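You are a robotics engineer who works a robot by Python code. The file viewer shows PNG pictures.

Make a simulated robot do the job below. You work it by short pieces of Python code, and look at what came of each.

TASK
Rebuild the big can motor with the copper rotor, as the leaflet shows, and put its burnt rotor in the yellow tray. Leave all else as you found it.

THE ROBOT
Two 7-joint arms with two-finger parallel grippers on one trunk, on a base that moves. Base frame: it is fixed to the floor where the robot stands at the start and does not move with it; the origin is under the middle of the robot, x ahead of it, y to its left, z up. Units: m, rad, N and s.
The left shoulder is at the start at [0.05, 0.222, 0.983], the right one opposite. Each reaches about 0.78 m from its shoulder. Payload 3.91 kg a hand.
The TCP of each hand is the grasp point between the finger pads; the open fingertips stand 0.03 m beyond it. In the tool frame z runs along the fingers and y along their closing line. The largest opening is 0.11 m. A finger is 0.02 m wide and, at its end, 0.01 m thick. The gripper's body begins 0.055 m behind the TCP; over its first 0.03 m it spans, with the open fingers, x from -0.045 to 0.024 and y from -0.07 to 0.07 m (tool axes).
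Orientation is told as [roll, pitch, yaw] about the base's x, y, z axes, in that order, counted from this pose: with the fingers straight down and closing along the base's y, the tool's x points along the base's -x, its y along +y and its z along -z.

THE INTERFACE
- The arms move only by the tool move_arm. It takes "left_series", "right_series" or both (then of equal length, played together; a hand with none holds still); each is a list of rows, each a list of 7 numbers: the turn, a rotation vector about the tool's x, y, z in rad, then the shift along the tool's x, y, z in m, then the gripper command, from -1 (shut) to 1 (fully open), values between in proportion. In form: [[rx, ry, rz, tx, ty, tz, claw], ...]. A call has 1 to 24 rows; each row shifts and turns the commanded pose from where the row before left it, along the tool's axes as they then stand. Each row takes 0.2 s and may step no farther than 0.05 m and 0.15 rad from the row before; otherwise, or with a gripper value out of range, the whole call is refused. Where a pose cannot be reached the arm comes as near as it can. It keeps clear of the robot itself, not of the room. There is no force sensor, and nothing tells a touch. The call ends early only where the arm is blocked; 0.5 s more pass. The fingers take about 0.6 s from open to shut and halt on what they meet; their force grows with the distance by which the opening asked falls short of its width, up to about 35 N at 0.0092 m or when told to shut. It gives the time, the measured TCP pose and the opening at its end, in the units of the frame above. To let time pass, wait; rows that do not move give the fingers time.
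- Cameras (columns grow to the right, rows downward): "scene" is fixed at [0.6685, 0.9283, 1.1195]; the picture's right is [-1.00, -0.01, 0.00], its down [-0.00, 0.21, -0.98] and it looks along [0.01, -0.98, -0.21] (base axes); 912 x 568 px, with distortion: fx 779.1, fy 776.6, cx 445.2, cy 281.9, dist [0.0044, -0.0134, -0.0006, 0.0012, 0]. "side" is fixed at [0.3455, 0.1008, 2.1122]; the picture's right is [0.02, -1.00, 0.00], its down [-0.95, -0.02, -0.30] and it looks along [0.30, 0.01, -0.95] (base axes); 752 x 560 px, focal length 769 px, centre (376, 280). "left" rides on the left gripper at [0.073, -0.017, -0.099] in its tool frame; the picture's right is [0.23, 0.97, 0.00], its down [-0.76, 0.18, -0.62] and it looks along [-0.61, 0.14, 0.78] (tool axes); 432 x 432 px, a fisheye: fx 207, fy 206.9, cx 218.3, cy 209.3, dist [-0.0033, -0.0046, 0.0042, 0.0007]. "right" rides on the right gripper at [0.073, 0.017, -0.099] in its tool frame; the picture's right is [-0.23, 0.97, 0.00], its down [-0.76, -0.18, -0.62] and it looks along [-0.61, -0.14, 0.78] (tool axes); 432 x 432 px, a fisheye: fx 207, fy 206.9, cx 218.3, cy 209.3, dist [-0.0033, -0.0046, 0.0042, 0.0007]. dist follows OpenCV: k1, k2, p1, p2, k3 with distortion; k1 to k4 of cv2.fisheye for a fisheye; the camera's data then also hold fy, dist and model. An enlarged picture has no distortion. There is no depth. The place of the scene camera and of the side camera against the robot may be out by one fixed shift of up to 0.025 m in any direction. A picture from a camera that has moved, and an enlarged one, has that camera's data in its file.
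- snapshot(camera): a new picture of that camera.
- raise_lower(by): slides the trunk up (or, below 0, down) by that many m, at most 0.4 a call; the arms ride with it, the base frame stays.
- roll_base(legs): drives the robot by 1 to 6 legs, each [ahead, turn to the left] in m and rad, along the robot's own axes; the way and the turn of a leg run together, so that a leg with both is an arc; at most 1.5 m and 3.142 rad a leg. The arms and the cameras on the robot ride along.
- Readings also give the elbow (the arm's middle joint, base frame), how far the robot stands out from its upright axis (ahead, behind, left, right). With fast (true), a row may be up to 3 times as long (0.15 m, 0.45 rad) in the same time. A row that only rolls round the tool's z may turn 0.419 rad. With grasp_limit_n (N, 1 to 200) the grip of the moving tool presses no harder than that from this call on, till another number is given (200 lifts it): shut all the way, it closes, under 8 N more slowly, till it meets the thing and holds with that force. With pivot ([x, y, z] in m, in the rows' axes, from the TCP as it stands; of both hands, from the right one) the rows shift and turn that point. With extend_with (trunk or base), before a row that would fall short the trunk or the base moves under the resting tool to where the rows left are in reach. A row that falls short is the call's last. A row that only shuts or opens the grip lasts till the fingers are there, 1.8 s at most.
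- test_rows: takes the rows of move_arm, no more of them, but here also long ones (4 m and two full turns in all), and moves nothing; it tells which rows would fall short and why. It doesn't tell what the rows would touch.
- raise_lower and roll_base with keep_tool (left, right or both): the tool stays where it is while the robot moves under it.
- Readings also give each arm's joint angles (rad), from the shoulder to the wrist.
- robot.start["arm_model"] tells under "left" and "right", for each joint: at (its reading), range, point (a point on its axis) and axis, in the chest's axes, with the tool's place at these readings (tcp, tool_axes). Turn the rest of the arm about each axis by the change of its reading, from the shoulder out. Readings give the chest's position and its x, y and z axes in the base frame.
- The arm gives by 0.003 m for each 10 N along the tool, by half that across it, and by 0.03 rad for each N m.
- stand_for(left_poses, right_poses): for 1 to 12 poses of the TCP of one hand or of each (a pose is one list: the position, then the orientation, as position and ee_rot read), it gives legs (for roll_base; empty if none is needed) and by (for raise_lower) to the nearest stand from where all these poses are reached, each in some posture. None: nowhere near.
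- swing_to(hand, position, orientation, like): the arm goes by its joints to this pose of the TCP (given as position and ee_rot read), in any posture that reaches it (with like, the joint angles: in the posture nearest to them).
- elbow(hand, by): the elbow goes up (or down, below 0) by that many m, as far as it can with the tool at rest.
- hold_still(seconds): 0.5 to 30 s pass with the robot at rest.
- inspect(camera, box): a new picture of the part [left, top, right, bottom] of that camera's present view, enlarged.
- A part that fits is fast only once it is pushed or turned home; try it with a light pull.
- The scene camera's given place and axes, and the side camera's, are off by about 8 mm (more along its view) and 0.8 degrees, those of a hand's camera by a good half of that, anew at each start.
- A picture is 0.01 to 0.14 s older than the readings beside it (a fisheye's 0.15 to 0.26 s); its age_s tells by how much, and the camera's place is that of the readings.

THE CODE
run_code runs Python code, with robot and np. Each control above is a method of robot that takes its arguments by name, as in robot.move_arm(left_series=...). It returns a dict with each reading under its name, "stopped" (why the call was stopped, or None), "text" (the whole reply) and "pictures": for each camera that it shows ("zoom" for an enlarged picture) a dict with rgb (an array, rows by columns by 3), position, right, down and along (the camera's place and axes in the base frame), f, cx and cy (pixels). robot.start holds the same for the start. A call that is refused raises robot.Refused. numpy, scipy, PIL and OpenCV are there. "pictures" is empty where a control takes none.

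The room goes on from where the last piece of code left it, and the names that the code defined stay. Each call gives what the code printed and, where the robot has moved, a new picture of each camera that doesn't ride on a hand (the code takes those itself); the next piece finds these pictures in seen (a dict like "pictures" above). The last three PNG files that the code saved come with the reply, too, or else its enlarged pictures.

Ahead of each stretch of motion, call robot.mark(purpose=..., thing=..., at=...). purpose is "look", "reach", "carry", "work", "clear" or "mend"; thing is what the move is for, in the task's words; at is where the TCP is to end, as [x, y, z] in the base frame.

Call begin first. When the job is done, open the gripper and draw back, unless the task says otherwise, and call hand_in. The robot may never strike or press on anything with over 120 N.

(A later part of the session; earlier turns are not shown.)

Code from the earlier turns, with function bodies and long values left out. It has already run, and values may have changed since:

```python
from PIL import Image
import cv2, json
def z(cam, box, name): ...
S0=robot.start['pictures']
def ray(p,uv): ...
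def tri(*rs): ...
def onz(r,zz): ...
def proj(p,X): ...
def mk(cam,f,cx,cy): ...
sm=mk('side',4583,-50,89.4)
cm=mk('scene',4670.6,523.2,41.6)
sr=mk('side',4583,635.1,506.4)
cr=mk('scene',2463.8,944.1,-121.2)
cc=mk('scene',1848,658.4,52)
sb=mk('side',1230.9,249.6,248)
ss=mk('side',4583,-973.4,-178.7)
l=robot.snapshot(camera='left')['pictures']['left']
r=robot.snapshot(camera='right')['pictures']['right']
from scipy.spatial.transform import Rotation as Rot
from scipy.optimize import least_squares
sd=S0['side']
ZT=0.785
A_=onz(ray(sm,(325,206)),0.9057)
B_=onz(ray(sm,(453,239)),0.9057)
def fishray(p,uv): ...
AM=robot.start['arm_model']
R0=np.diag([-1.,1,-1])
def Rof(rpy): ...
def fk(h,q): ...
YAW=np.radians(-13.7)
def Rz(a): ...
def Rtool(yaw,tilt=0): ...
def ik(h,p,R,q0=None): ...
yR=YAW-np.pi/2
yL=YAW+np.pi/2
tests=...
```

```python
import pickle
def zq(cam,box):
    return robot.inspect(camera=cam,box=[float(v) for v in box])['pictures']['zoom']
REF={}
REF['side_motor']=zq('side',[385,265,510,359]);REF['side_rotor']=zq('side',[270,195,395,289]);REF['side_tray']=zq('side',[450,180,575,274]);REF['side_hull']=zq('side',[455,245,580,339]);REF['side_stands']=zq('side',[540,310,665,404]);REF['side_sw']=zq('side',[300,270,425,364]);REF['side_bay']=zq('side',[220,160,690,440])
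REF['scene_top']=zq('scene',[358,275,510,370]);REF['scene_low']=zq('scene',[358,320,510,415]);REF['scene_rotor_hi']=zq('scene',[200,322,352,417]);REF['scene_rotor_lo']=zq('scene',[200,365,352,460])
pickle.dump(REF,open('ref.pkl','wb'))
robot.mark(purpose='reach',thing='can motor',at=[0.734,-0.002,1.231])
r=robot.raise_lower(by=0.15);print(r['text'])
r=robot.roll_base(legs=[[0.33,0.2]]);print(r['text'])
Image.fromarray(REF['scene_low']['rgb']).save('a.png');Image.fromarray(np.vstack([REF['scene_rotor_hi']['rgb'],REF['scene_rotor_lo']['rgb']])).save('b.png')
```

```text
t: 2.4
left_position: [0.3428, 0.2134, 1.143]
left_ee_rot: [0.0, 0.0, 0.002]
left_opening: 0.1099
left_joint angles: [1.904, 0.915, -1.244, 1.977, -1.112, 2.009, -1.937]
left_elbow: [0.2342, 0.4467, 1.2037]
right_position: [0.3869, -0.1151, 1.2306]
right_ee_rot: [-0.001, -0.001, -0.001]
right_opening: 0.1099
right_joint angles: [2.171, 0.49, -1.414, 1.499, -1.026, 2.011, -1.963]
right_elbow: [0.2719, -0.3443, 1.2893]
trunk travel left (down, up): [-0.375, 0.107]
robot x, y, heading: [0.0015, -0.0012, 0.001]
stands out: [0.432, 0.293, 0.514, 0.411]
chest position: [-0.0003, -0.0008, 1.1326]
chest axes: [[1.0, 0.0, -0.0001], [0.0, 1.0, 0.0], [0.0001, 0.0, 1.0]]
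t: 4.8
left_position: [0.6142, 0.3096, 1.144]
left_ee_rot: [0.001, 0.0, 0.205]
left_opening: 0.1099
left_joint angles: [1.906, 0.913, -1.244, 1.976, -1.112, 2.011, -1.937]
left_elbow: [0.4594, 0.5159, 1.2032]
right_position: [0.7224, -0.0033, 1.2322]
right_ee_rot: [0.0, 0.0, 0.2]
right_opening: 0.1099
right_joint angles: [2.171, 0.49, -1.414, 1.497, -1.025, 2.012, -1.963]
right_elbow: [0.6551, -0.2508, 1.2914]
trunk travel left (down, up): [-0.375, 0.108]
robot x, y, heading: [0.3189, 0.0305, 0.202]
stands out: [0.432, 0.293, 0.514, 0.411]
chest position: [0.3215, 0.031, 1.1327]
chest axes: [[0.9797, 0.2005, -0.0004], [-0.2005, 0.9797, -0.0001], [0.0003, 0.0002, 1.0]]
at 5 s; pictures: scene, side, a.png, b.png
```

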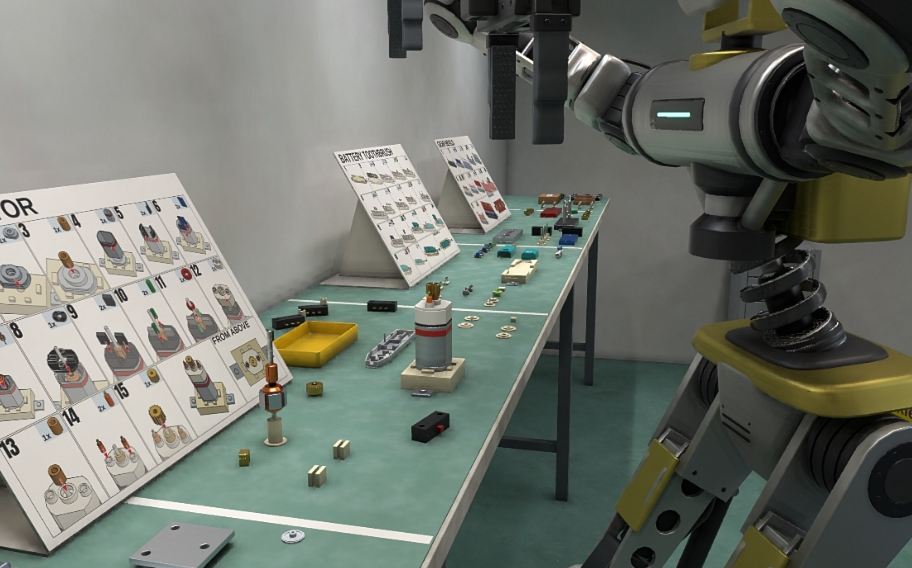

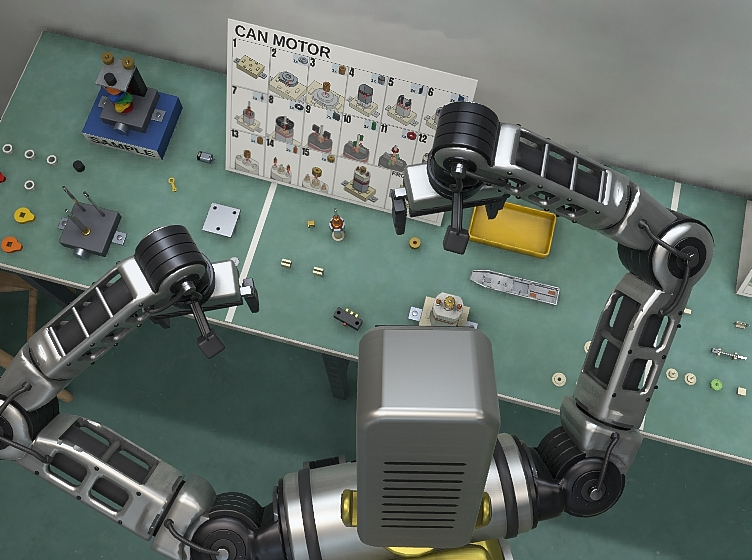

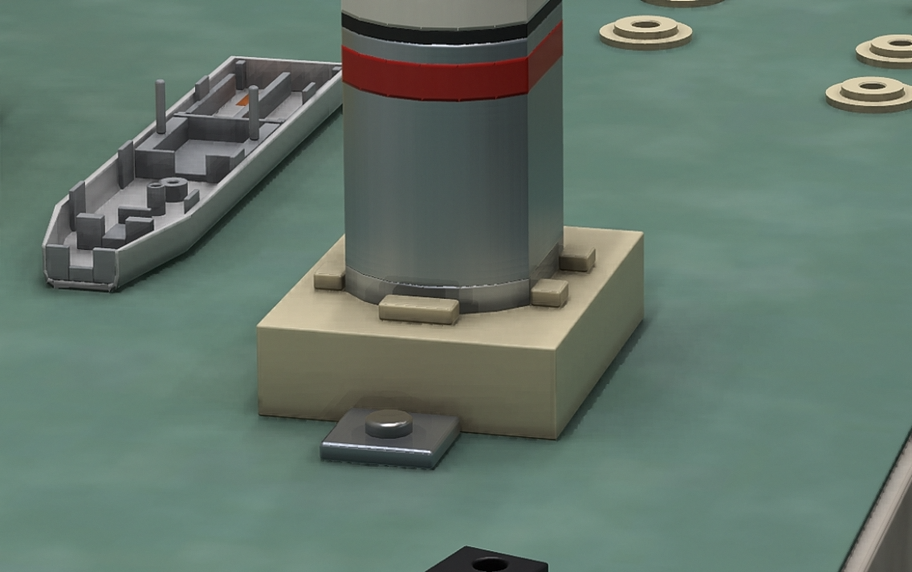

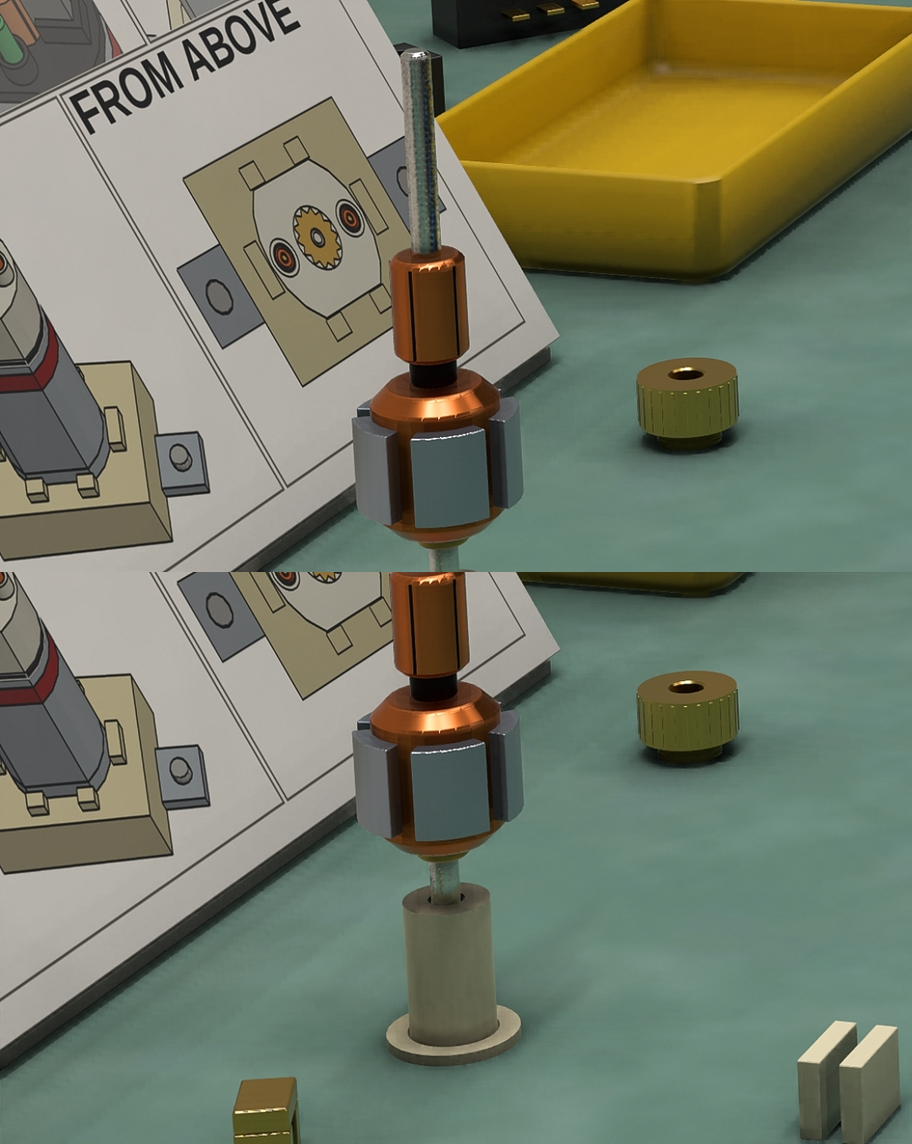

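```python
LAST=r
def pose(rd=None,h='right'):
    rd=rd or LAST
    return np.array(rd[h+'_position'],float),Rof(rd[h+'_ee_rot'])
print(r['right_position'],r['right_ee_rot'])
s=robot.snapshot(camera='right');p=s['pictures']['right'];print(s['text'])
Image.fromarray(p['rgb']).resize((864,864),Image.LANCZOS).save('a.png')
print({k:v for k,v in p.items() if k!='rgb'})
b=z('right',[130,130,310,270],'b.png')
```

```text
[0.7224, -0.0033, 1.2322] [0.0, 0.0, 0.2]
taken
{'position': array([ 0.6477, -0.0017,  1.3286]), 'right': array([0.0262, 0.9997, 0.0011]), 'down': array([ 0.7812, -0.0211,  0.6239]), 'along': array([ 0.6237, -0.0155, -0.7815]), 'f': 207.0, 'cx': 218.3, 'cy': 209.3, 'fy': 206.9, 'dist': array([-0.0033, -0.0046,  0.0042,  0.0007]), 'model': 'fisheye', 'age_s': 0.215}
b.png (432, 432, 3) {'position': array([ 0.6477, -0.0017,  1.3286]), 'right': array([0.0262, 0.9997, 0.0011]), 'down': array([ 0.7812, -0.0211,  0.6239]), 'along': array([ 0.6237, -0.0155, -0.7815]), 'f': 439.1, 'cx': 211.1, 'cy': 239.9, 'age_s': 0.215}
at 5 s; pictures: a.png, b.png
```

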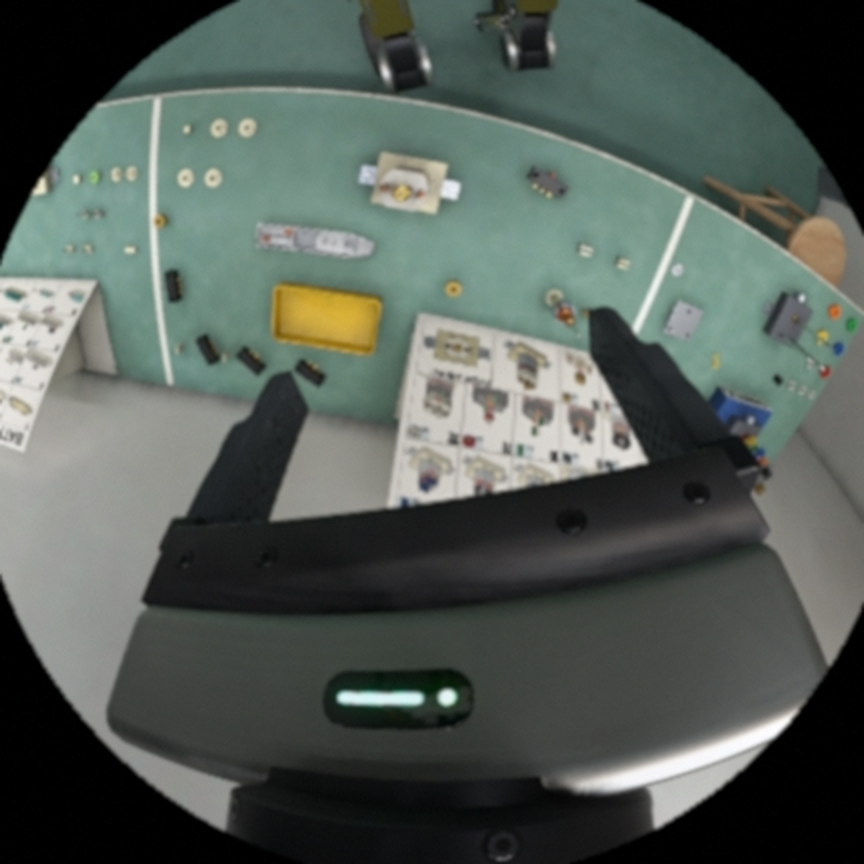

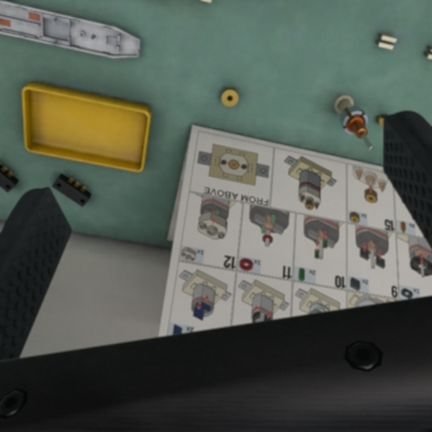

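```python
import time
FK_=p['dist']
def n2fish(x,y):
    rr=np.hypot(x,y)+1e-12;t=np.arctan(rr);k=FK_;td=t*(1+k[0]*t**2+k[1]*t**4+k[2]*t**6+k[3]*t**8)
    return 218.3+207*td*x/rr,209.3+206.9*td*y/rr
def mosaic(x0,y0,x1,y1,F=1300,cam='right',tile=None):
    # normalised pinhole window -> stitched picture
    W=int((x1-x0)*F);H=int((y1-y0)*F);out=np.zeros((H,W,3),np.uint8);best=np.full((H,W),1e9,np.float32)
    X,Y=np.meshgrid((np.arange(W)+.5)/F+x0,(np.arange(H)+.5)/F+y0)
    step=tile or 380/F
    nx=int(np.ceil((x1-x0)/step));ny=int(np.ceil((y1-y0)/step));sx=(x1-x0)/nx;sy=(y1-y0)/ny
    for i in range(nx):
        for j in range(ny):
            xc=x0+(i+.5)*sx;yc=y0+(j+.5)*sy;hs=step*0.52
            us,vs=n2fish(np.array([xc-hs,xc+hs,xc,xc]),np.array([yc,yc,yc-hs,yc+hs]))
            q=zq(cam,[max(us[0],0),max(vs[2],0),min(us[1],431),min(vs[3],431)])
            mx=(X*q['f']+q['cx']-.5).astype(np.float32);my=(Y*q['f']+q['cy']-.5).astype(np.float32)
            d=np.maximum(abs(mx-215.5),abs(my-215.5));m=(d<215.5)&(d<best)
            im=cv2.remap(q['rgb'],mx,my,cv2.INTER_CUBIC);out[m]=im[m];best[m]=d[m]
    return dict(rgb=out,f=F,cx=-x0*F-.5,cy=-y0*F-.5,position=q['position'],right=q['right'],down=q['down'],along=q['along'],tf=q['f'])
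t0=time.time()
M0=mosaic(-1.0,-1.05,0.6,0.0,F=900);M0['rd']=LAST
print(time.time()-t0,M0['tf'],M0['rgb'].shape)
Image.fromarray(M0['rgb']).save('a.png')
```

```text
14.652040481567383 919.3 (945, 1440, 3)
at 5 s; pictures: a.png
```

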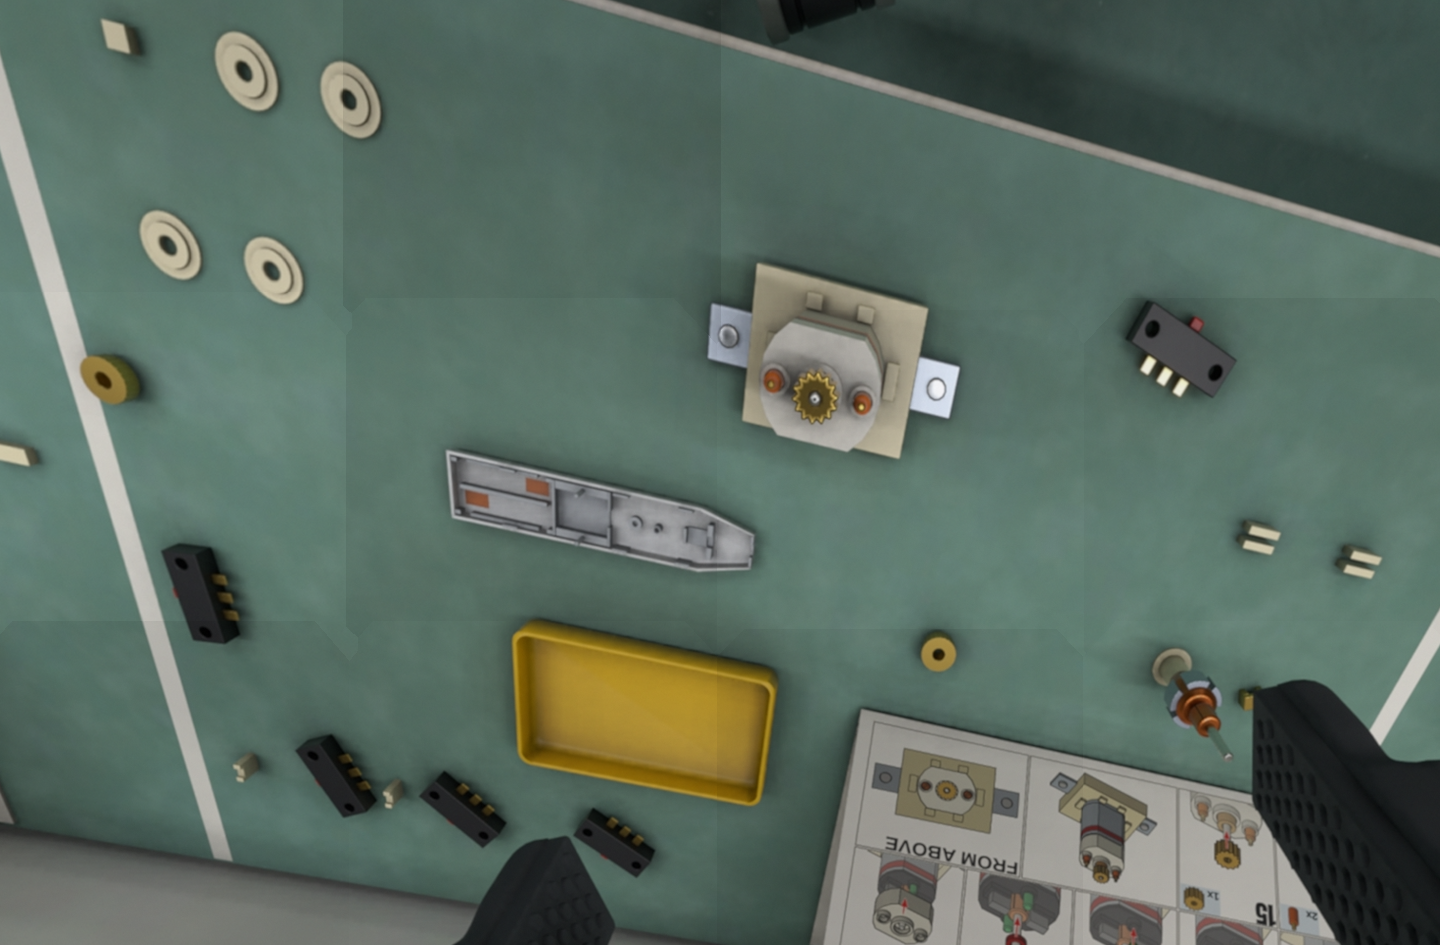

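```python
print('shaft',tri(ray(M0,(815,398)),ray(cm,(450,47)),ray(sm,(391,214))))
print('rotor',tri(ray(M0,(1228,756)),ray(sr,(394,86)),ray(cr,(388,35))))
print('s3',tri(ray(M0,(348,100)),ray(ss,(119,412)),ray(cc,(798,177))))
CMD=dict(p=np.array([0.7224,-0.0033,1.2312]),R=Rof([0,0,0.2]),g=1.0)
def claw(w): return float(np.clip(2*w/0.11-1,-1,1))
def rows_from(poses,start=None):
    p,R=(start or CMD)['p'],(start or CMD)['R'];rows=[]
    for (p2,R2,g) in poses:
        rows.append([float(v) for v in np.r_[Rot.from_matrix(R.T@R2).as_rotvec(),R.T@(p2-p),g]]);p,R=p2,R2
    return rows
def seg(p0,R0_,g0,p1,R1,g1,v=0.035,w=0.14,nmin=1,ease=True):
    rv=Rot.from_matrix(R0_.T@R1).as_rotvec();L=np.linalg.norm(p1-p0);A=np.linalg.norm(rv)
    n=max(nmin,int(np.ceil(max(L/v,A/w))))
    if ease and n>=3:
        n+=1;wts=np.ones(n);wts[0]=wts[-1]=.5
    else: wts=np.ones(n)
    ss_=np.cumsum(wts)/wts.sum()
    return [(p0+(p1-p0)*s,R0_@Rot.from_rotvec(rv*s).as_matrix(),g0+(g1-g0)*s) for s in ss_]
PS=seg(CMD['p'],CMD['R'],1,np.array([0.694,-0.008,1.03]),Rtool(yR),claw(0.06))
t=robot.test_rows(right_series=rows_from(PS));print(len(PS),t['text'],t.keys())
```

```text
shaft (array([ 0.6964, -0.0237,  0.9101]), [0.013452884962807244, 0.004890659737003331, 0.012774127206756703])
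rotor (array([0.8586, 0.1722, 0.9024]), [0.012101744620291288, 0.010398861202195554, 0.0062253155308325476])
s3 (array([ 0.5943, -0.2251,  0.7875]), [0.01637645940396764, 0.013555908755376786, 0.00766916430027337])
16 every row is in reach dict_keys(['stopped', 'text', 'every row is in reach', 'pictures'])
at 5 s; pictures: scene, side
```

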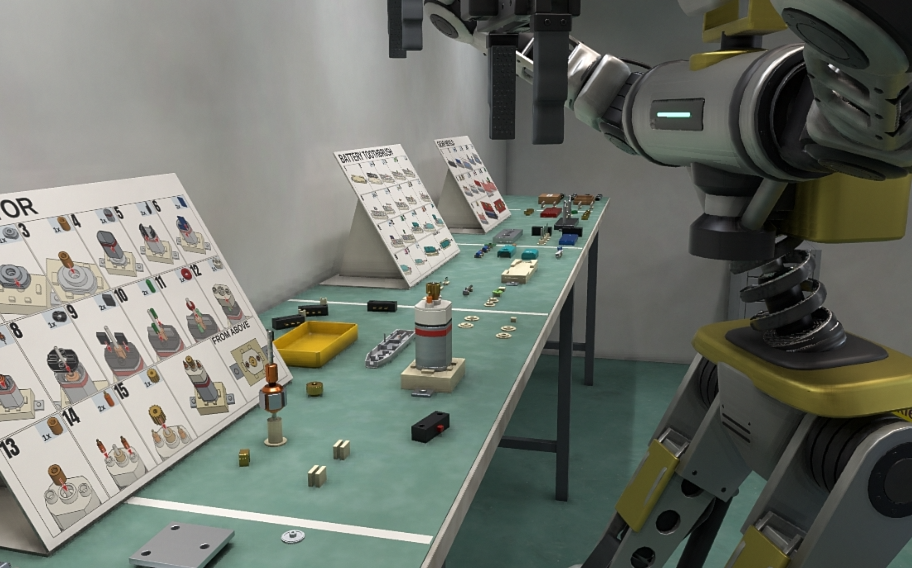

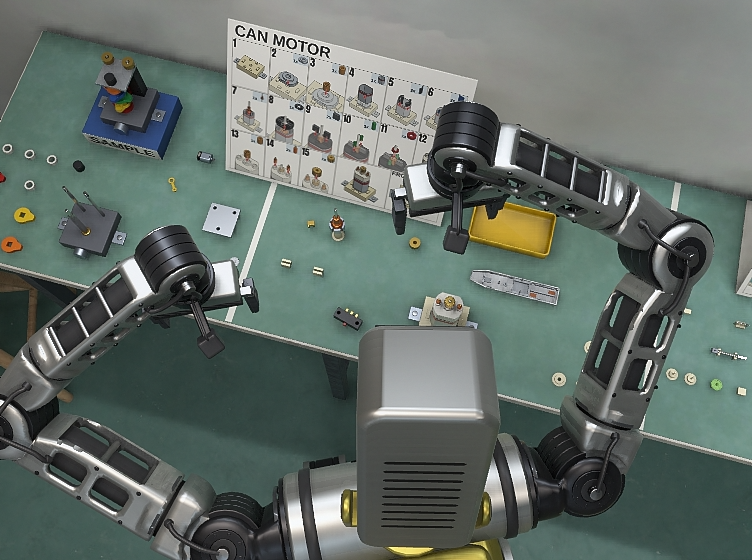

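```python
print(onz(ray(M0,(815,398)),0.911),onz(ray(M0,(1228,756)),0.904))
LOG=[]
def play(PS,**kw):
    global LAST
    out=None
    for i in range(0,len(PS),24):
        ch=PS[i:i+24]
        out=robot.move_arm(right_series=rows_from(ch),**kw);LAST=out
        CMD.update(p=ch[-1][0].copy(),R=ch[-1][1].copy(),g=ch[-1][2])
        pm,Rm=pose()
        LOG.append((CMD['p'].copy(),CMD['R'].copy(),pm,Rm,out['right_opening']))
        print('t',out['t'],'cmd',CMD['p'],'read',pm,'d mm',np.round((pm-CMD['p'])*1e3,1),'drot',np.round(Rot.from_matrix(Rm@CMD['R'].T).as_rotvec(),4),'open',out['right_opening'],'q',out['right_joint angles'],'stopped',out['stopped'])
        if out['stopped']: print(out['text']);break
    return out
def goto(p=None,R=None,w=None,**kw):
    p=CMD['p'] if p is None else np.array(p,float);R=CMD['R'] if R is None else R;g=CMD['g'] if w is None else claw(w)
    sk={k:kw.pop(k) for k in ('v','nmin','ease') if k in kw}
    return play(seg(CMD['p'],CMD['R'],CMD['g'],p,R,g,**sk),**kw)
robot.mark(purpose='reach',thing='gear of the can motor',at=[0.694,-0.034,1.03])
r=goto([0.694,-0.034,1.03],Rtool(yR),0.07);print(r['text'])
M1=mosaic(-0.9,-0.9,0.6,0.3,F=900);M1['rd']=LAST
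Image.fromarray(M1['rgb']).save('a.png')
C1=zq('scene',[358,170,510,265]);Image.fromarray(C1['rgb']).save('b.png')
```

```text
[ 0.7006 -0.0364  0.911 ] [0.8664 0.1631 0.904 ]
t 8.8 cmd [ 0.694 -0.034  1.03 ] read [ 0.6942 -0.0335  1.0314] d mm [0.2 0.5 1.4] drot [ 0.0007 -0.0012 -0.0011] open 0.0699 q [2.318, 0.674, -2.103, 2.101, -1.079, 1.292, 0.073] stopped None
t: 8.8
left_position: [0.6144, 0.3097, 1.1442]
left_ee_rot: [0.001, 0.0, 0.205]
left_opening: 0.1099
left_joint angles: [1.904, 0.915, -1.244, 1.977, -1.112, 2.011, -1.937]
left_elbow: [0.4607, 0.5157, 1.2025]
right_position: [0.6942, -0.0335, 1.0314]
right_ee_rot: [0.001, 0.001, -1.811]
right_opening: 0.0699
right_joint angles: [2.318, 0.674, -2.103, 2.101, -1.079, 1.292, 0.073]
right_elbow: [0.6322, -0.3078, 1.2911]
right joints allow a turn about the tool's z of: [3.142, -3.142]
trunk travel left (down, up): [-0.375, 0.108]
robot x, y, heading: [0.3205, 0.0325, 0.201]
stands out: [0.424, 0.293, 0.514, 0.464]
chest position: [0.3206, 0.0328, 1.1338]
chest axes: [[0.9797, 0.2007, 0.0], [-0.2007, 0.9797, 0.0], [0.0, 0.0, 1.0]]
at 9 s; pictures: scene, side, a.png, b.png
```

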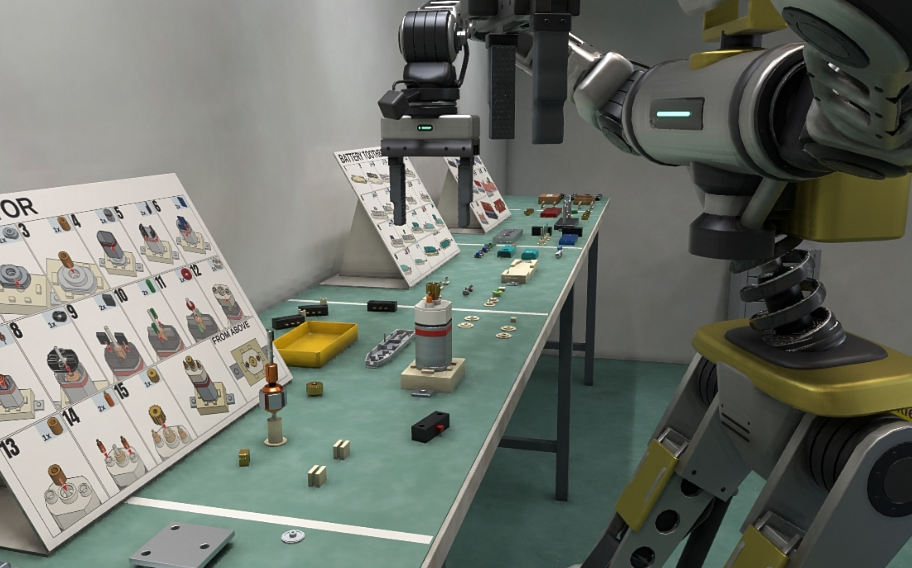

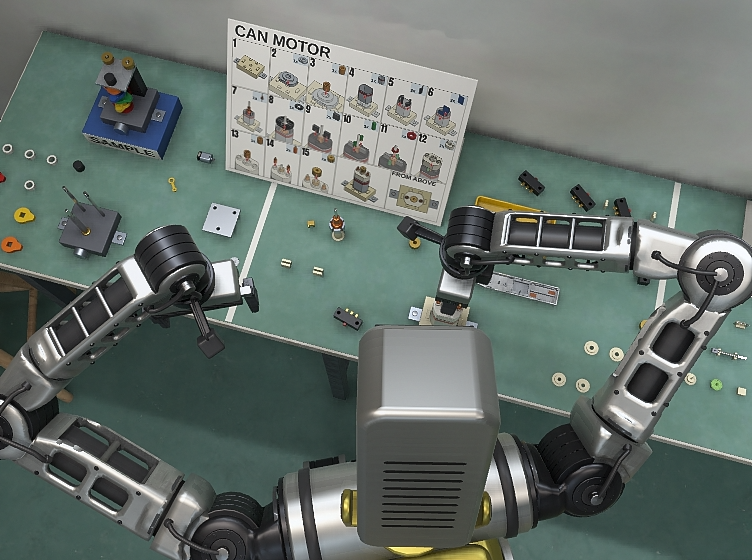

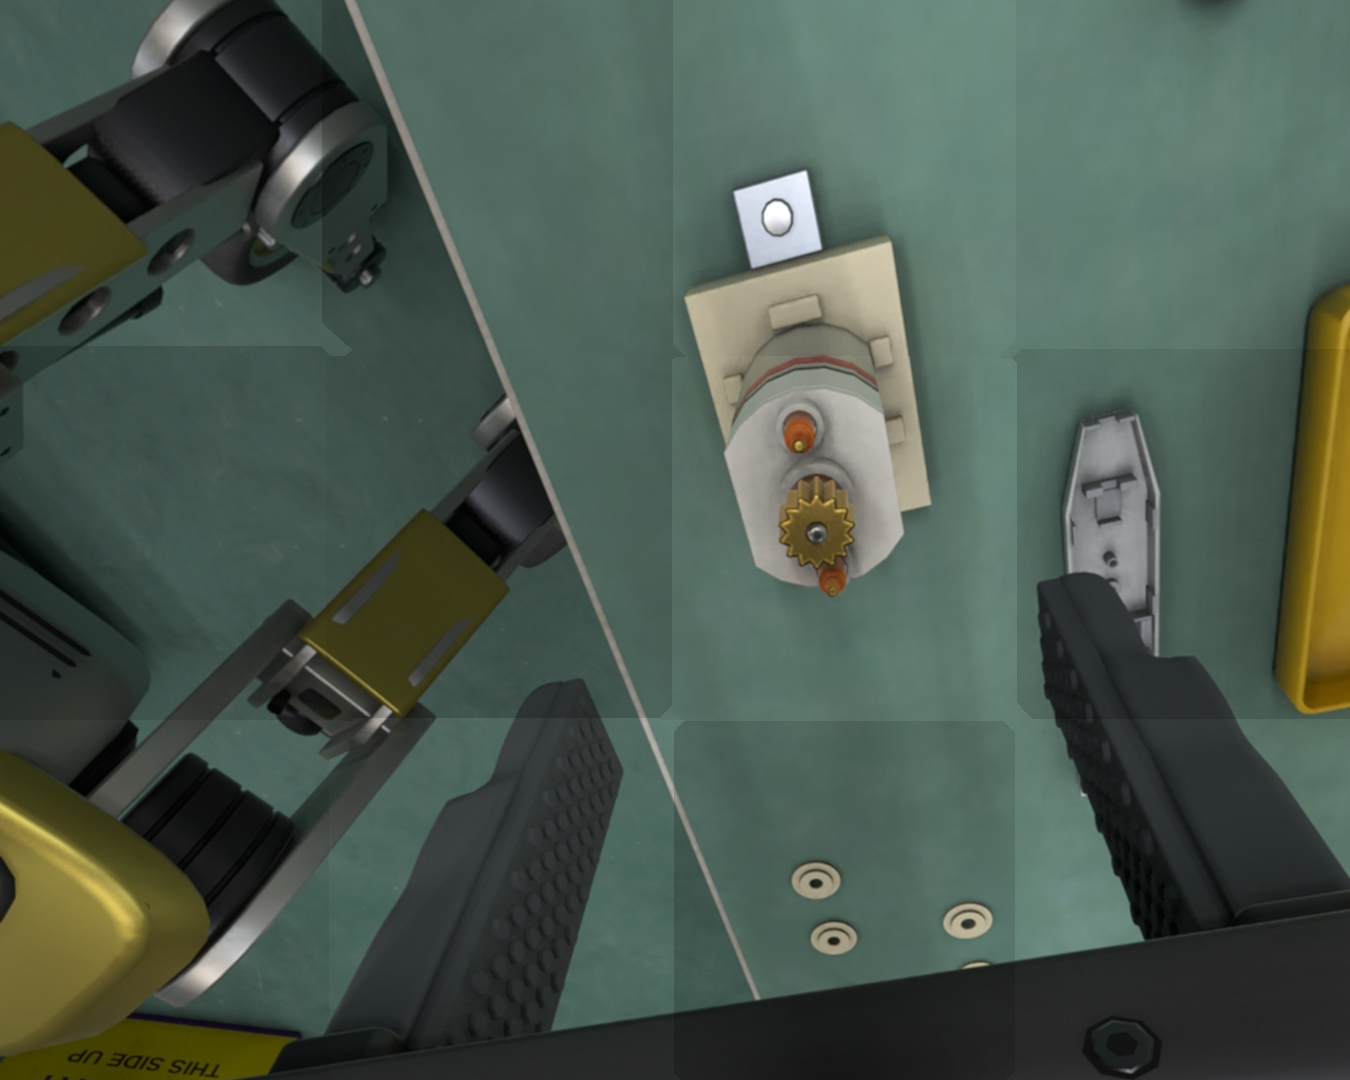

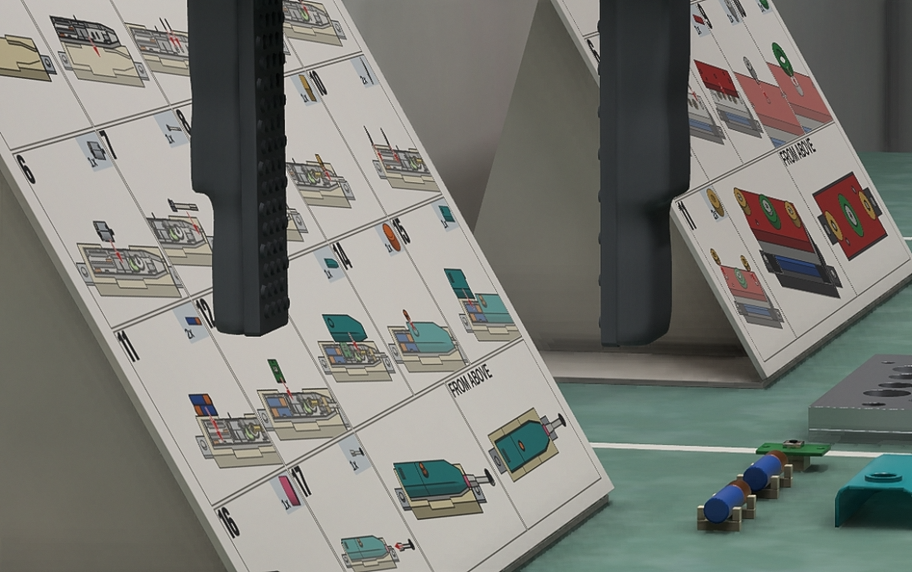

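```python
from PIL import ImageDraw
def crops(items,name,half=40,sc=5,cols=4,gamma=1.0):
    ims=[]
    for it in items:
        P,uv=it[0],it[1];g=it[2] if len(it)>2 else gamma
        u,v=uv;n=2*half*sc
        Mx=np.array([[1/sc,0,u-half],[0,1/sc,v-half]],np.float32)
        im=cv2.warpAffine(P['rgb'],Mx,(n,n),flags=cv2.INTER_CUBIC|cv2.WARP_INVERSE_MAP)
        im=(255*(im/255.)**g).astype(np.uint8);I=Image.fromarray(im);d=ImageDraw.Draw(I);c=n//2
        for a,b in[((c-14,c),(c-4,c)),((c+4,c),(c+14,c)),((c,c-14),(c,c-4)),((c,c+4),(c,c+14))]: d.line([a,b],fill=(255,0,255))
        d.text((3,3),'%.1f,%.1f'%(u,v),fill=(255,255,0));d.rectangle([0,0,n-1,n-1],outline=(0,0,0));ims.append(np.array(I))
    while len(ims)%cols: ims.append(np.zeros_like(ims[0]))
    Image.fromarray(np.vstack([np.hstack(ims[i:i+cols]) for i in range(0,len(ims),cols)])).save(name)
crops([(M1,(817,534)),(M1,(799,446)),(M1,(833,591)),(M1,(777,218)),(M1,(685,297)),(M1,(891,240)),(M1,(931,505)),(M1,(816,883)),(M1,(834,940)),(M1,(968,922)),(M1,(583,679),.5),(M1,(622,770),.5),(M1,(1038,582),.5),(M1,(1045,690),.5),(M0,(1253,692),.5),(M0,(570,838),.5)],'a.png',half=20,sc=7)
crops([(M0,(815,398)),(M0,(862,406)),(M0,(774,382)),(M0,(936,388)),(M0,(728,335)),(M0,(757,263)),(M0,(928,308)),(M0,(898,458)),(M0,(743,420)),(M0,(348,100)),(M0,(244,71)),(M0,(271,270)),(M0,(168,245)),(M0,(938,654)),(M0,(1228,756)),(M0,(1152,328))],'b.png',half=20,sc=7)
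crops([(C1,(262,334),.6),(C1,(288,323),.6),(C1,(601,344),.6),(REF['scene_top'],(450,47)),(REF['scene_top'],(428,101)),(REF['scene_low'],(389,416)),(REF['scene_low'],(257,326)),(REF['scene_low'],(555,349)),(REF['scene_low'],(644,232)),(REF['scene_low'],(647,21)),(REF['scene_rotor_hi'],(416,52)),(REF['scene_rotor_hi'],(687,373))],'c.png',half=20,sc=7)
```

```text
at 9 s; pictures: a.png, b.png, c.png
```

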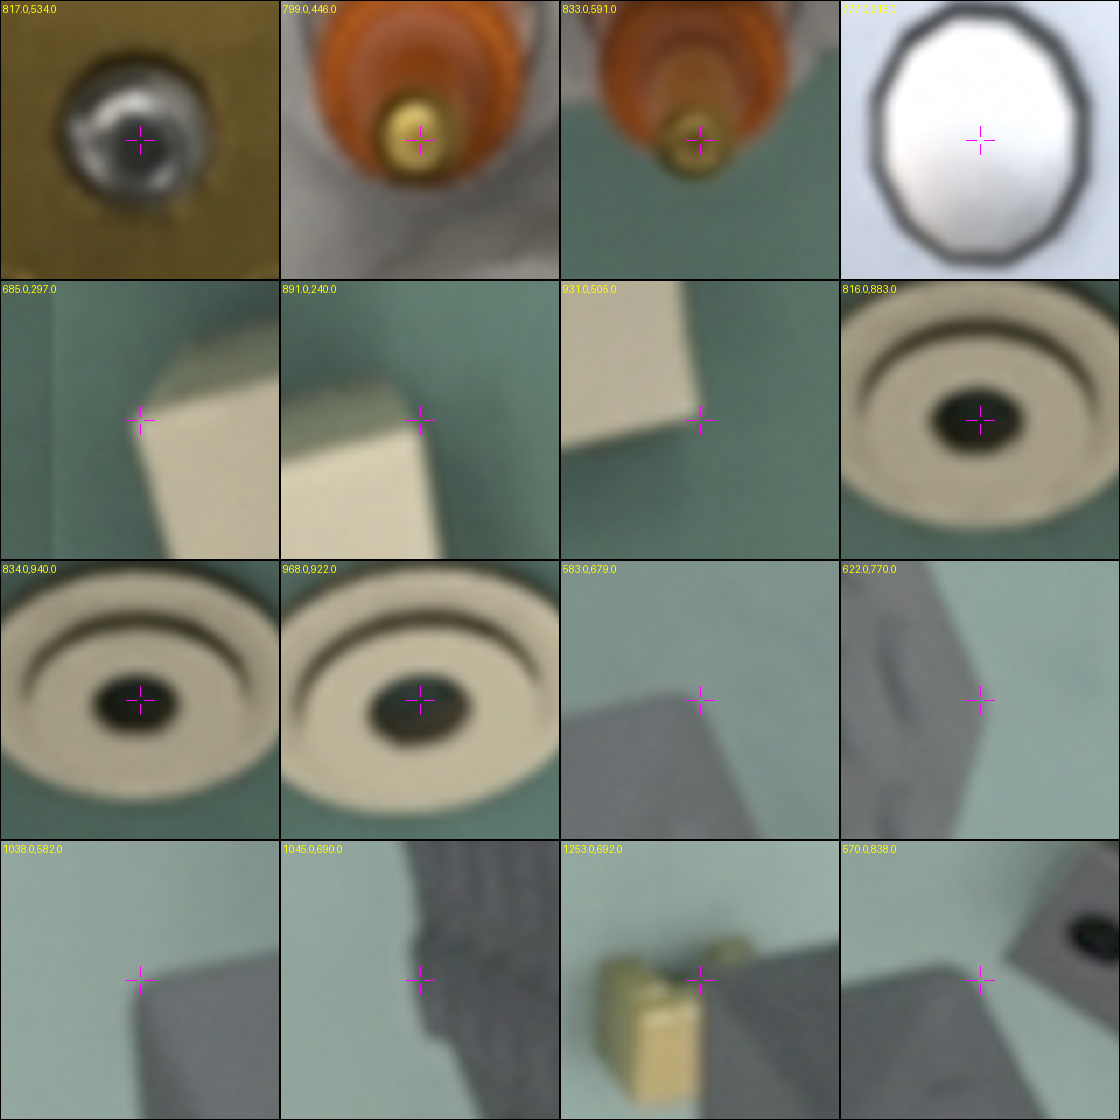

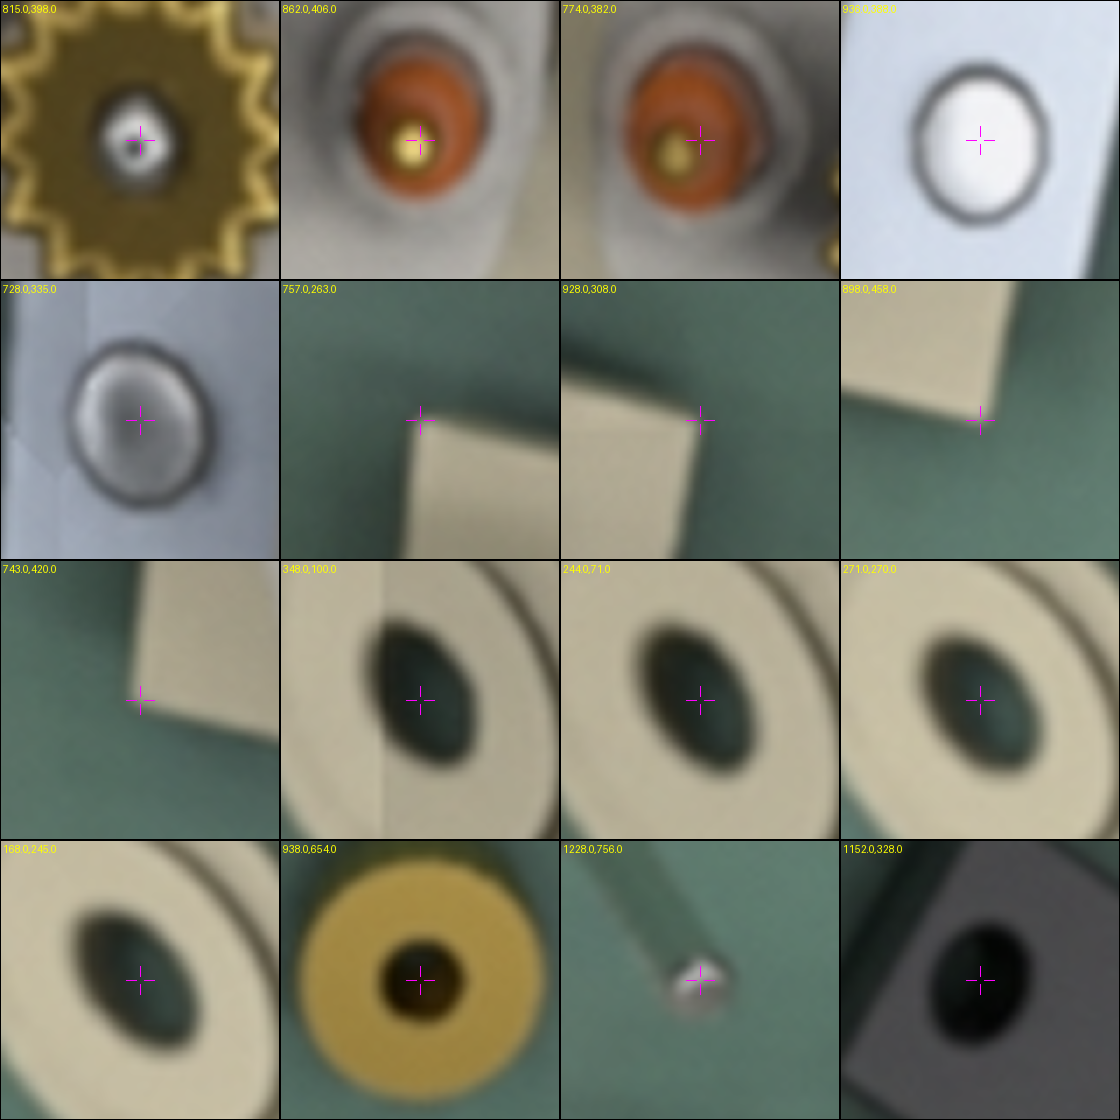

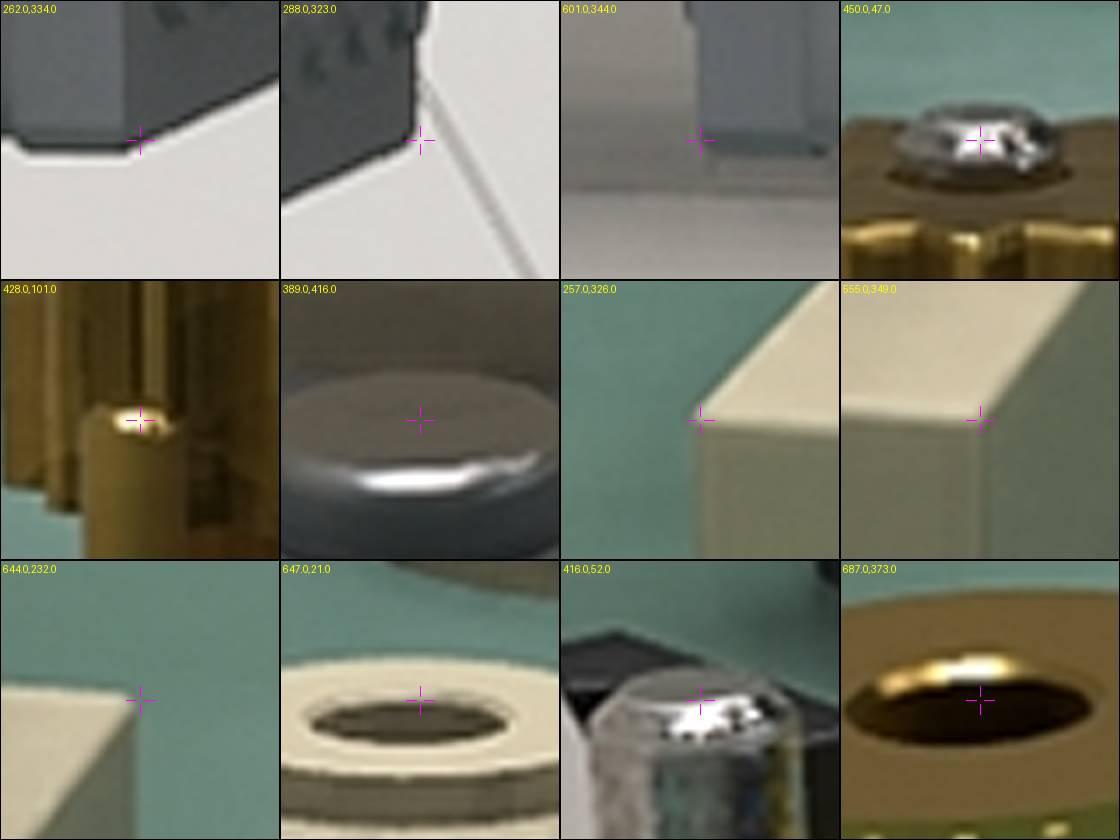

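```python
VIEWS={}  # name -> dict(kind, pic, p, R, w, obs)
def addview(name,kind,pic,obs,p=None,R=None,w=None,sig=1.0):
    VIEWS[name]=dict(kind=kind,pic=pic,obs=obs,p=None if p is None else np.array(p),R=R,w=w,sig=sig)
POSES={'P0':(np.array([0.7224,-0.0033,1.2312]),Rof([0,0,0.2]),0.1099),'P1':(np.array([0.694,-0.034,1.03]),Rtool(yR),0.0699)}
def addv(name,kind,pic,obs,ps=None,sig=1.0): VIEWS[name]=dict(kind=kind,pic=pic,obs=obs,ps=ps,sig=sig)
addv('M0','hand',M0,dict(shaft=(814.6,398),tL=(861,406.6),tR=(770.5,384),sL=(936,388.6),sR=(728.3,335.8),cmm=(756.3,262),cmp=(928,307.6),cpp=(899.2,458.6),cpm=(741.6,420.8),s3=(348,99.4),s4=(243.5,70.8),s1=(271,270.5),s2=(167.4,245),knob=(938.2,654),rtop=(1228,757),fRf=(1253,691),fLf=(568.3,834.7)),'P0',.7)
addv('M1','hand',M1,dict(shaft=(816.2,534),tL=(798.4,445.8),tR=(832.2,591.4),sL=(777,217.7),cmp=(684,297),cpp=(891,240.5),cpm=(931.3,504.3),s3=(815.6,883),s4=(833.3,940.5),s1=(968,923.3),fLf=(581.6,677),fLb=(624,771),fRf=(1037,582)),'P1',.7)
addv('C1','scene',C1,dict(fRf=(259.6,335.5),fRb=(287.3,324),fLf=(600.6,346)),'P1')
addv('ct','scene',REF['scene_top'],dict(shaft=(449.5,44.5),tL=(427.3,100)))
addv('cl','scene',REF['scene_low'],dict(sL=(388.7,415.5),cpp=(256.3,326),cmp=(555,349),cmm=(643.6,231.2),s1=(645.3,23.5)))
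addv('cr','scene',REF['scene_rotor_hi'],dict(rtop=(415.5,50.5),knob=(685.5,373)))
addv('cc','scene',cc,dict(s1=(707,152),s2=(721,136),s3=(798,177),s4=(808,159)),sig=1.5)
addv('sm','side',sm,dict(shaft=(391,214),tL=(325,206),tR=(453,239),sL=(181,287),sR=(520,375),cpp=(250,186),cpm=(509,253),cmp=(197,388),cmm=(462,453)),sig=1.3)
addv('ss','side',ss,dict(s1=(311,225),s2=(461,263),s3=(119,412),s4=(260,449)))
addv('sr','side',sr,dict(rtop=(394,86)))
addv('sb','side',sb,dict(knob=(312,188)))
def axes(P): return np.array([P['right'],P['down'],P['along']],float).T
def orth(M): u,s,vt=np.linalg.svd(M);return u@vt
al=np.array([-0.073,-0.017,0.094]);al/=np.linalg.norm(al)
HE_R0=orth(pose(robot.start)[1].T@axes(S0['right'])+POSES['P0'][1].T@axes(M0)+POSES['P1'][1].T@axes(M1));HE_p0=np.array([0.073,0.017,-0.099]);print(HE_R0.T)
PAR={}  # name -> (init, sigma)
def par(n,v,s): PAR[n]=(np.atleast_1d(np.array(v,float)),np.ones(np.size(v))*s)
par('he_t',[0,0,0],.005);par('he_r',[0,0,0],.009)
for c in('scene','side'): par(c+'_t',[0,0,0],.025);par(c+'_r',[0,0,0],.015)
par('mot',[0.695,-0.035,YAW],1);par('dims',[0.04,0.031,0.803,0.052,0.791,0.911,0.018,0.904],1)
par('fing',[0.01,0.03,0.0],np.array([.0007,.0003,.0005]));par('zs',[0.789],1)
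for n,v in dict(s1=[.65,-.29],s2=[.64,-.33],s3=[.59,-.23],s4=[.58,-.27]).items(): par(n,v,1)
par('knob',[.84,.02,.8],1);par('rtop',[.86,.16,.9],1)
def addpose(n,st=.0006,sr_=.002): par(n+'_t',[0,0,0],st);par(n+'_r',[0,0,0],sr_)
addpose('P0');addpose('P1')
def toolpose(X,n): p,R,w=POSES[n];return p+X[n+'_t'],Rot.from_rotvec(X[n+'_r']).as_matrix()@R,w
def handcam(X,p,R): return p+R@(HE_p0+X['he_t']),R@Rot.from_rotvec(X['he_r']).as_matrix()@HE_R0
def campose(X,V):
    if V['kind']=='hand': return handcam(X,*toolpose(X,V['ps'])[:2])
    c=V['kind'];return np.array(S0[c]['position'])+X[c+'_t'],Rot.from_rotvec(X[c+'_r']).as_matrix()@orth(axes(S0[c]))
def mw(X,v,u,zz): return np.r_[X['mot'][:2],0]+Rz(X['mot'][2])@[v,u,0]+[0,0,zz]
def point(X,n,V):
    L,W,zb,s,zs,zt,t,zp=X['dims']
    if n=='shaft': return mw(X,0,0,zt)
    if n in('tL','tR'): return mw(X,0,t if n=='tL' else -t,zp)
    if n in('sL','sR'): return mw(X,0,s if n=='sL' else -s,zs)
    if n in('cpp','cpm','cmp','cmm'): return mw(X,W*(1 if n[1]=='p' else -1),L*(1 if n[2]=='p' else -1),zb)
    if n[0]=='f' and len(n)==3:
        p,R,w=toolpose(X,V['ps']);a,b,dw=X['fing'];return p+R@[a*(1 if n[2]=='f' else -1),(w/2+dw)*(1 if n[1]=='R' else -1),b]
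    if n in('s1','s2','s3','s4'): return np.r_[X[n],X['zs']]
    return X[n]
def pj(P,c,Rc,Xw):
    v=(np.atleast_2d(Xw)-c)@Rc;o=np.c_[P['cx']+P['f']*v[:,0]/v[:,2],P['cy']+P['f']*v[:,1]/v[:,2]]
    return o[0] if np.ndim(Xw)==1 else o
def solve(verbose=True):
    global X
    names=list(PAR);x0=np.concatenate([PAR[n][0] for n in names]);sg=np.concatenate([PAR[n][1] for n in names])
    def un(x):
        D={};i=0
        for n in names: k=len(PAR[n][0]);D[n]=x[i:i+k];i+=k
        return D
    def f(x,rep=False):
        D=un(x);res=[(x-x0)/sg]
        for vn,V in VIEWS.items():
            c,Rc=campose(D,V);e={n:pj(V['pic'],c,Rc,point(D,n,V))-uv for n,uv in V['obs'].items()}
            res+= [v/V['sig'] for v in e.values()]
            if rep: print(vn,{n:tuple(np.round(v,1)) for n,v in e.items() if np.abs(v).max()>1.3})
        return np.concatenate(res)
    s=least_squares(f,x0,x_scale=np.minimum(sg,.01),loss='soft_l1',f_scale=2);X=un(s.x);sd_=un(np.sqrt(np.diag(np.linalg.inv(s.jac.T@s.jac))))
    if verbose:
        f(s.x,True)
        for n in names: print(n,X[n],'+-',np.round(sd_[n]*1e3,2))
solve()
```

```text
[[-0.2266  0.974  -0.0017]
 [-0.7619 -0.1784 -0.6227]
 [-0.6068 -0.1398  0.7825]]
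M0 {'fLf': (np.float64(-5.0), np.float64(0.1))}
M1 {'fLf': (np.float64(2.3), np.float64(-0.3)), 'fRf': (np.float64(-5.9), np.float64(1.3))}
C1 {'fRf': (np.float64(-1.5), np.float64(0.6)), 'fLf': (np.float64(4.1), np.float64(-0.2))}
ct {}
cl {}
cr {}
cc {'s3': (np.float64(-1.5), np.float64(-0.9))}
sm {'cpp': (np.float64(-1.6), np.float64(0.2)), 'cmm': (np.float64(0.2), np.float64(2.5))}
ss {}
sr {}
sb {}
he_t [ 0.0018 -0.     -0.0025] +- [0.49 0.33 0.83]
he_r [ 0.0029  0.0064 -0.0017] +- [1.6  1.64 1.61]
scene_t [-0.0075 -0.001   0.0138] +- [2.43 5.24 2.14]
scene_r [-0.0049 -0.008   0.0081] +- [2.26 1.17 2.4 ]
side_t [-0.0127 -0.013   0.0277] +- [3.67 3.17 5.28]
side_r [-0.008  -0.005  -0.0048] +- [2.16 2.41 2.43]
mot [ 0.6938 -0.0367 -0.2374] +- [0.54 0.51 2.49]
dims [0.0405 0.0324 0.8149 0.0526 0.8019 0.9261 0.0182 0.9183] +- [0.22 0.18 1.57 0.3  1.65 1.08 0.13 1.11]
fing [0.0099 0.03   0.002 ] +- [0.1  0.3  0.28]
zs [0.7995] +- [1.78]
s1 [ 0.6502 -0.3017] +- [0.87 1.51]
s2 [ 0.6394 -0.3458] +- [0.97 1.71]
s3 [ 0.5921 -0.2409] +- [0.94 1.24]
s4 [ 0.5821 -0.282 ] +- [1.01 1.43]
knob [0.8402 0.0153 0.809 ] +- [0.91 0.75 1.67]
rtop [0.8561 0.158  0.918 ] +- [1.03 1.06 1.23]
P0_t [-0.0004  0.0001  0.0007] +- [0.53 0.49 0.72]
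P0_r [0.0006 0.0001 0.0006] +- [1.55 1.59 1.52]
P1_t [ 0.0004 -0.0001 -0.0007] +- [0.53 0.49 0.73]
P1_r [ 0.0006  0.0009 -0.0009] +- [1.62 1.53 1.52]
at 9 s; pictures: none, as the robot has not moved
```

```python
def tray_(P,uv):
    c,Rc=handcam(X,np.zeros(3),np.eye(3));d=Rc@[(uv[0]-P['cx'])/P['f'],(uv[1]-P['cy'])/P['f'],1];return c,d/np.linalg.norm(d)
for vn in('M0','M1'):
    for n,uv in VIEWS[vn]['obs'].items():
        if n[0]=='f': print(vn,n,onz(tray_(VIEWS[vn]['pic'],uv),0.03)*1e3)
crops([(M0,(1290,740),.5),(M0,(560,880),.5),(M1,(1070,640),.5),(M1,(570,730),.5)],'a.png',half=90,sc=3,cols=2)
crops([(C1,(250,290),.6),(C1,(630,300),.6)],'b.png',half=70,sc=4,cols=2)
```

```text
M0 fRf [ 9.8583 56.8261 30.    ]
M0 fLf [  9.7237 -56.1047  30.    ]
M1 fLf [  9.9284 -37.3314  30.    ]
M1 fLb [ -9.9033 -37.1736  30.    ]
M1 fRf [ 9.9095 37.8597 30.    ]
at 9 s; pictures: a.png, b.png
```

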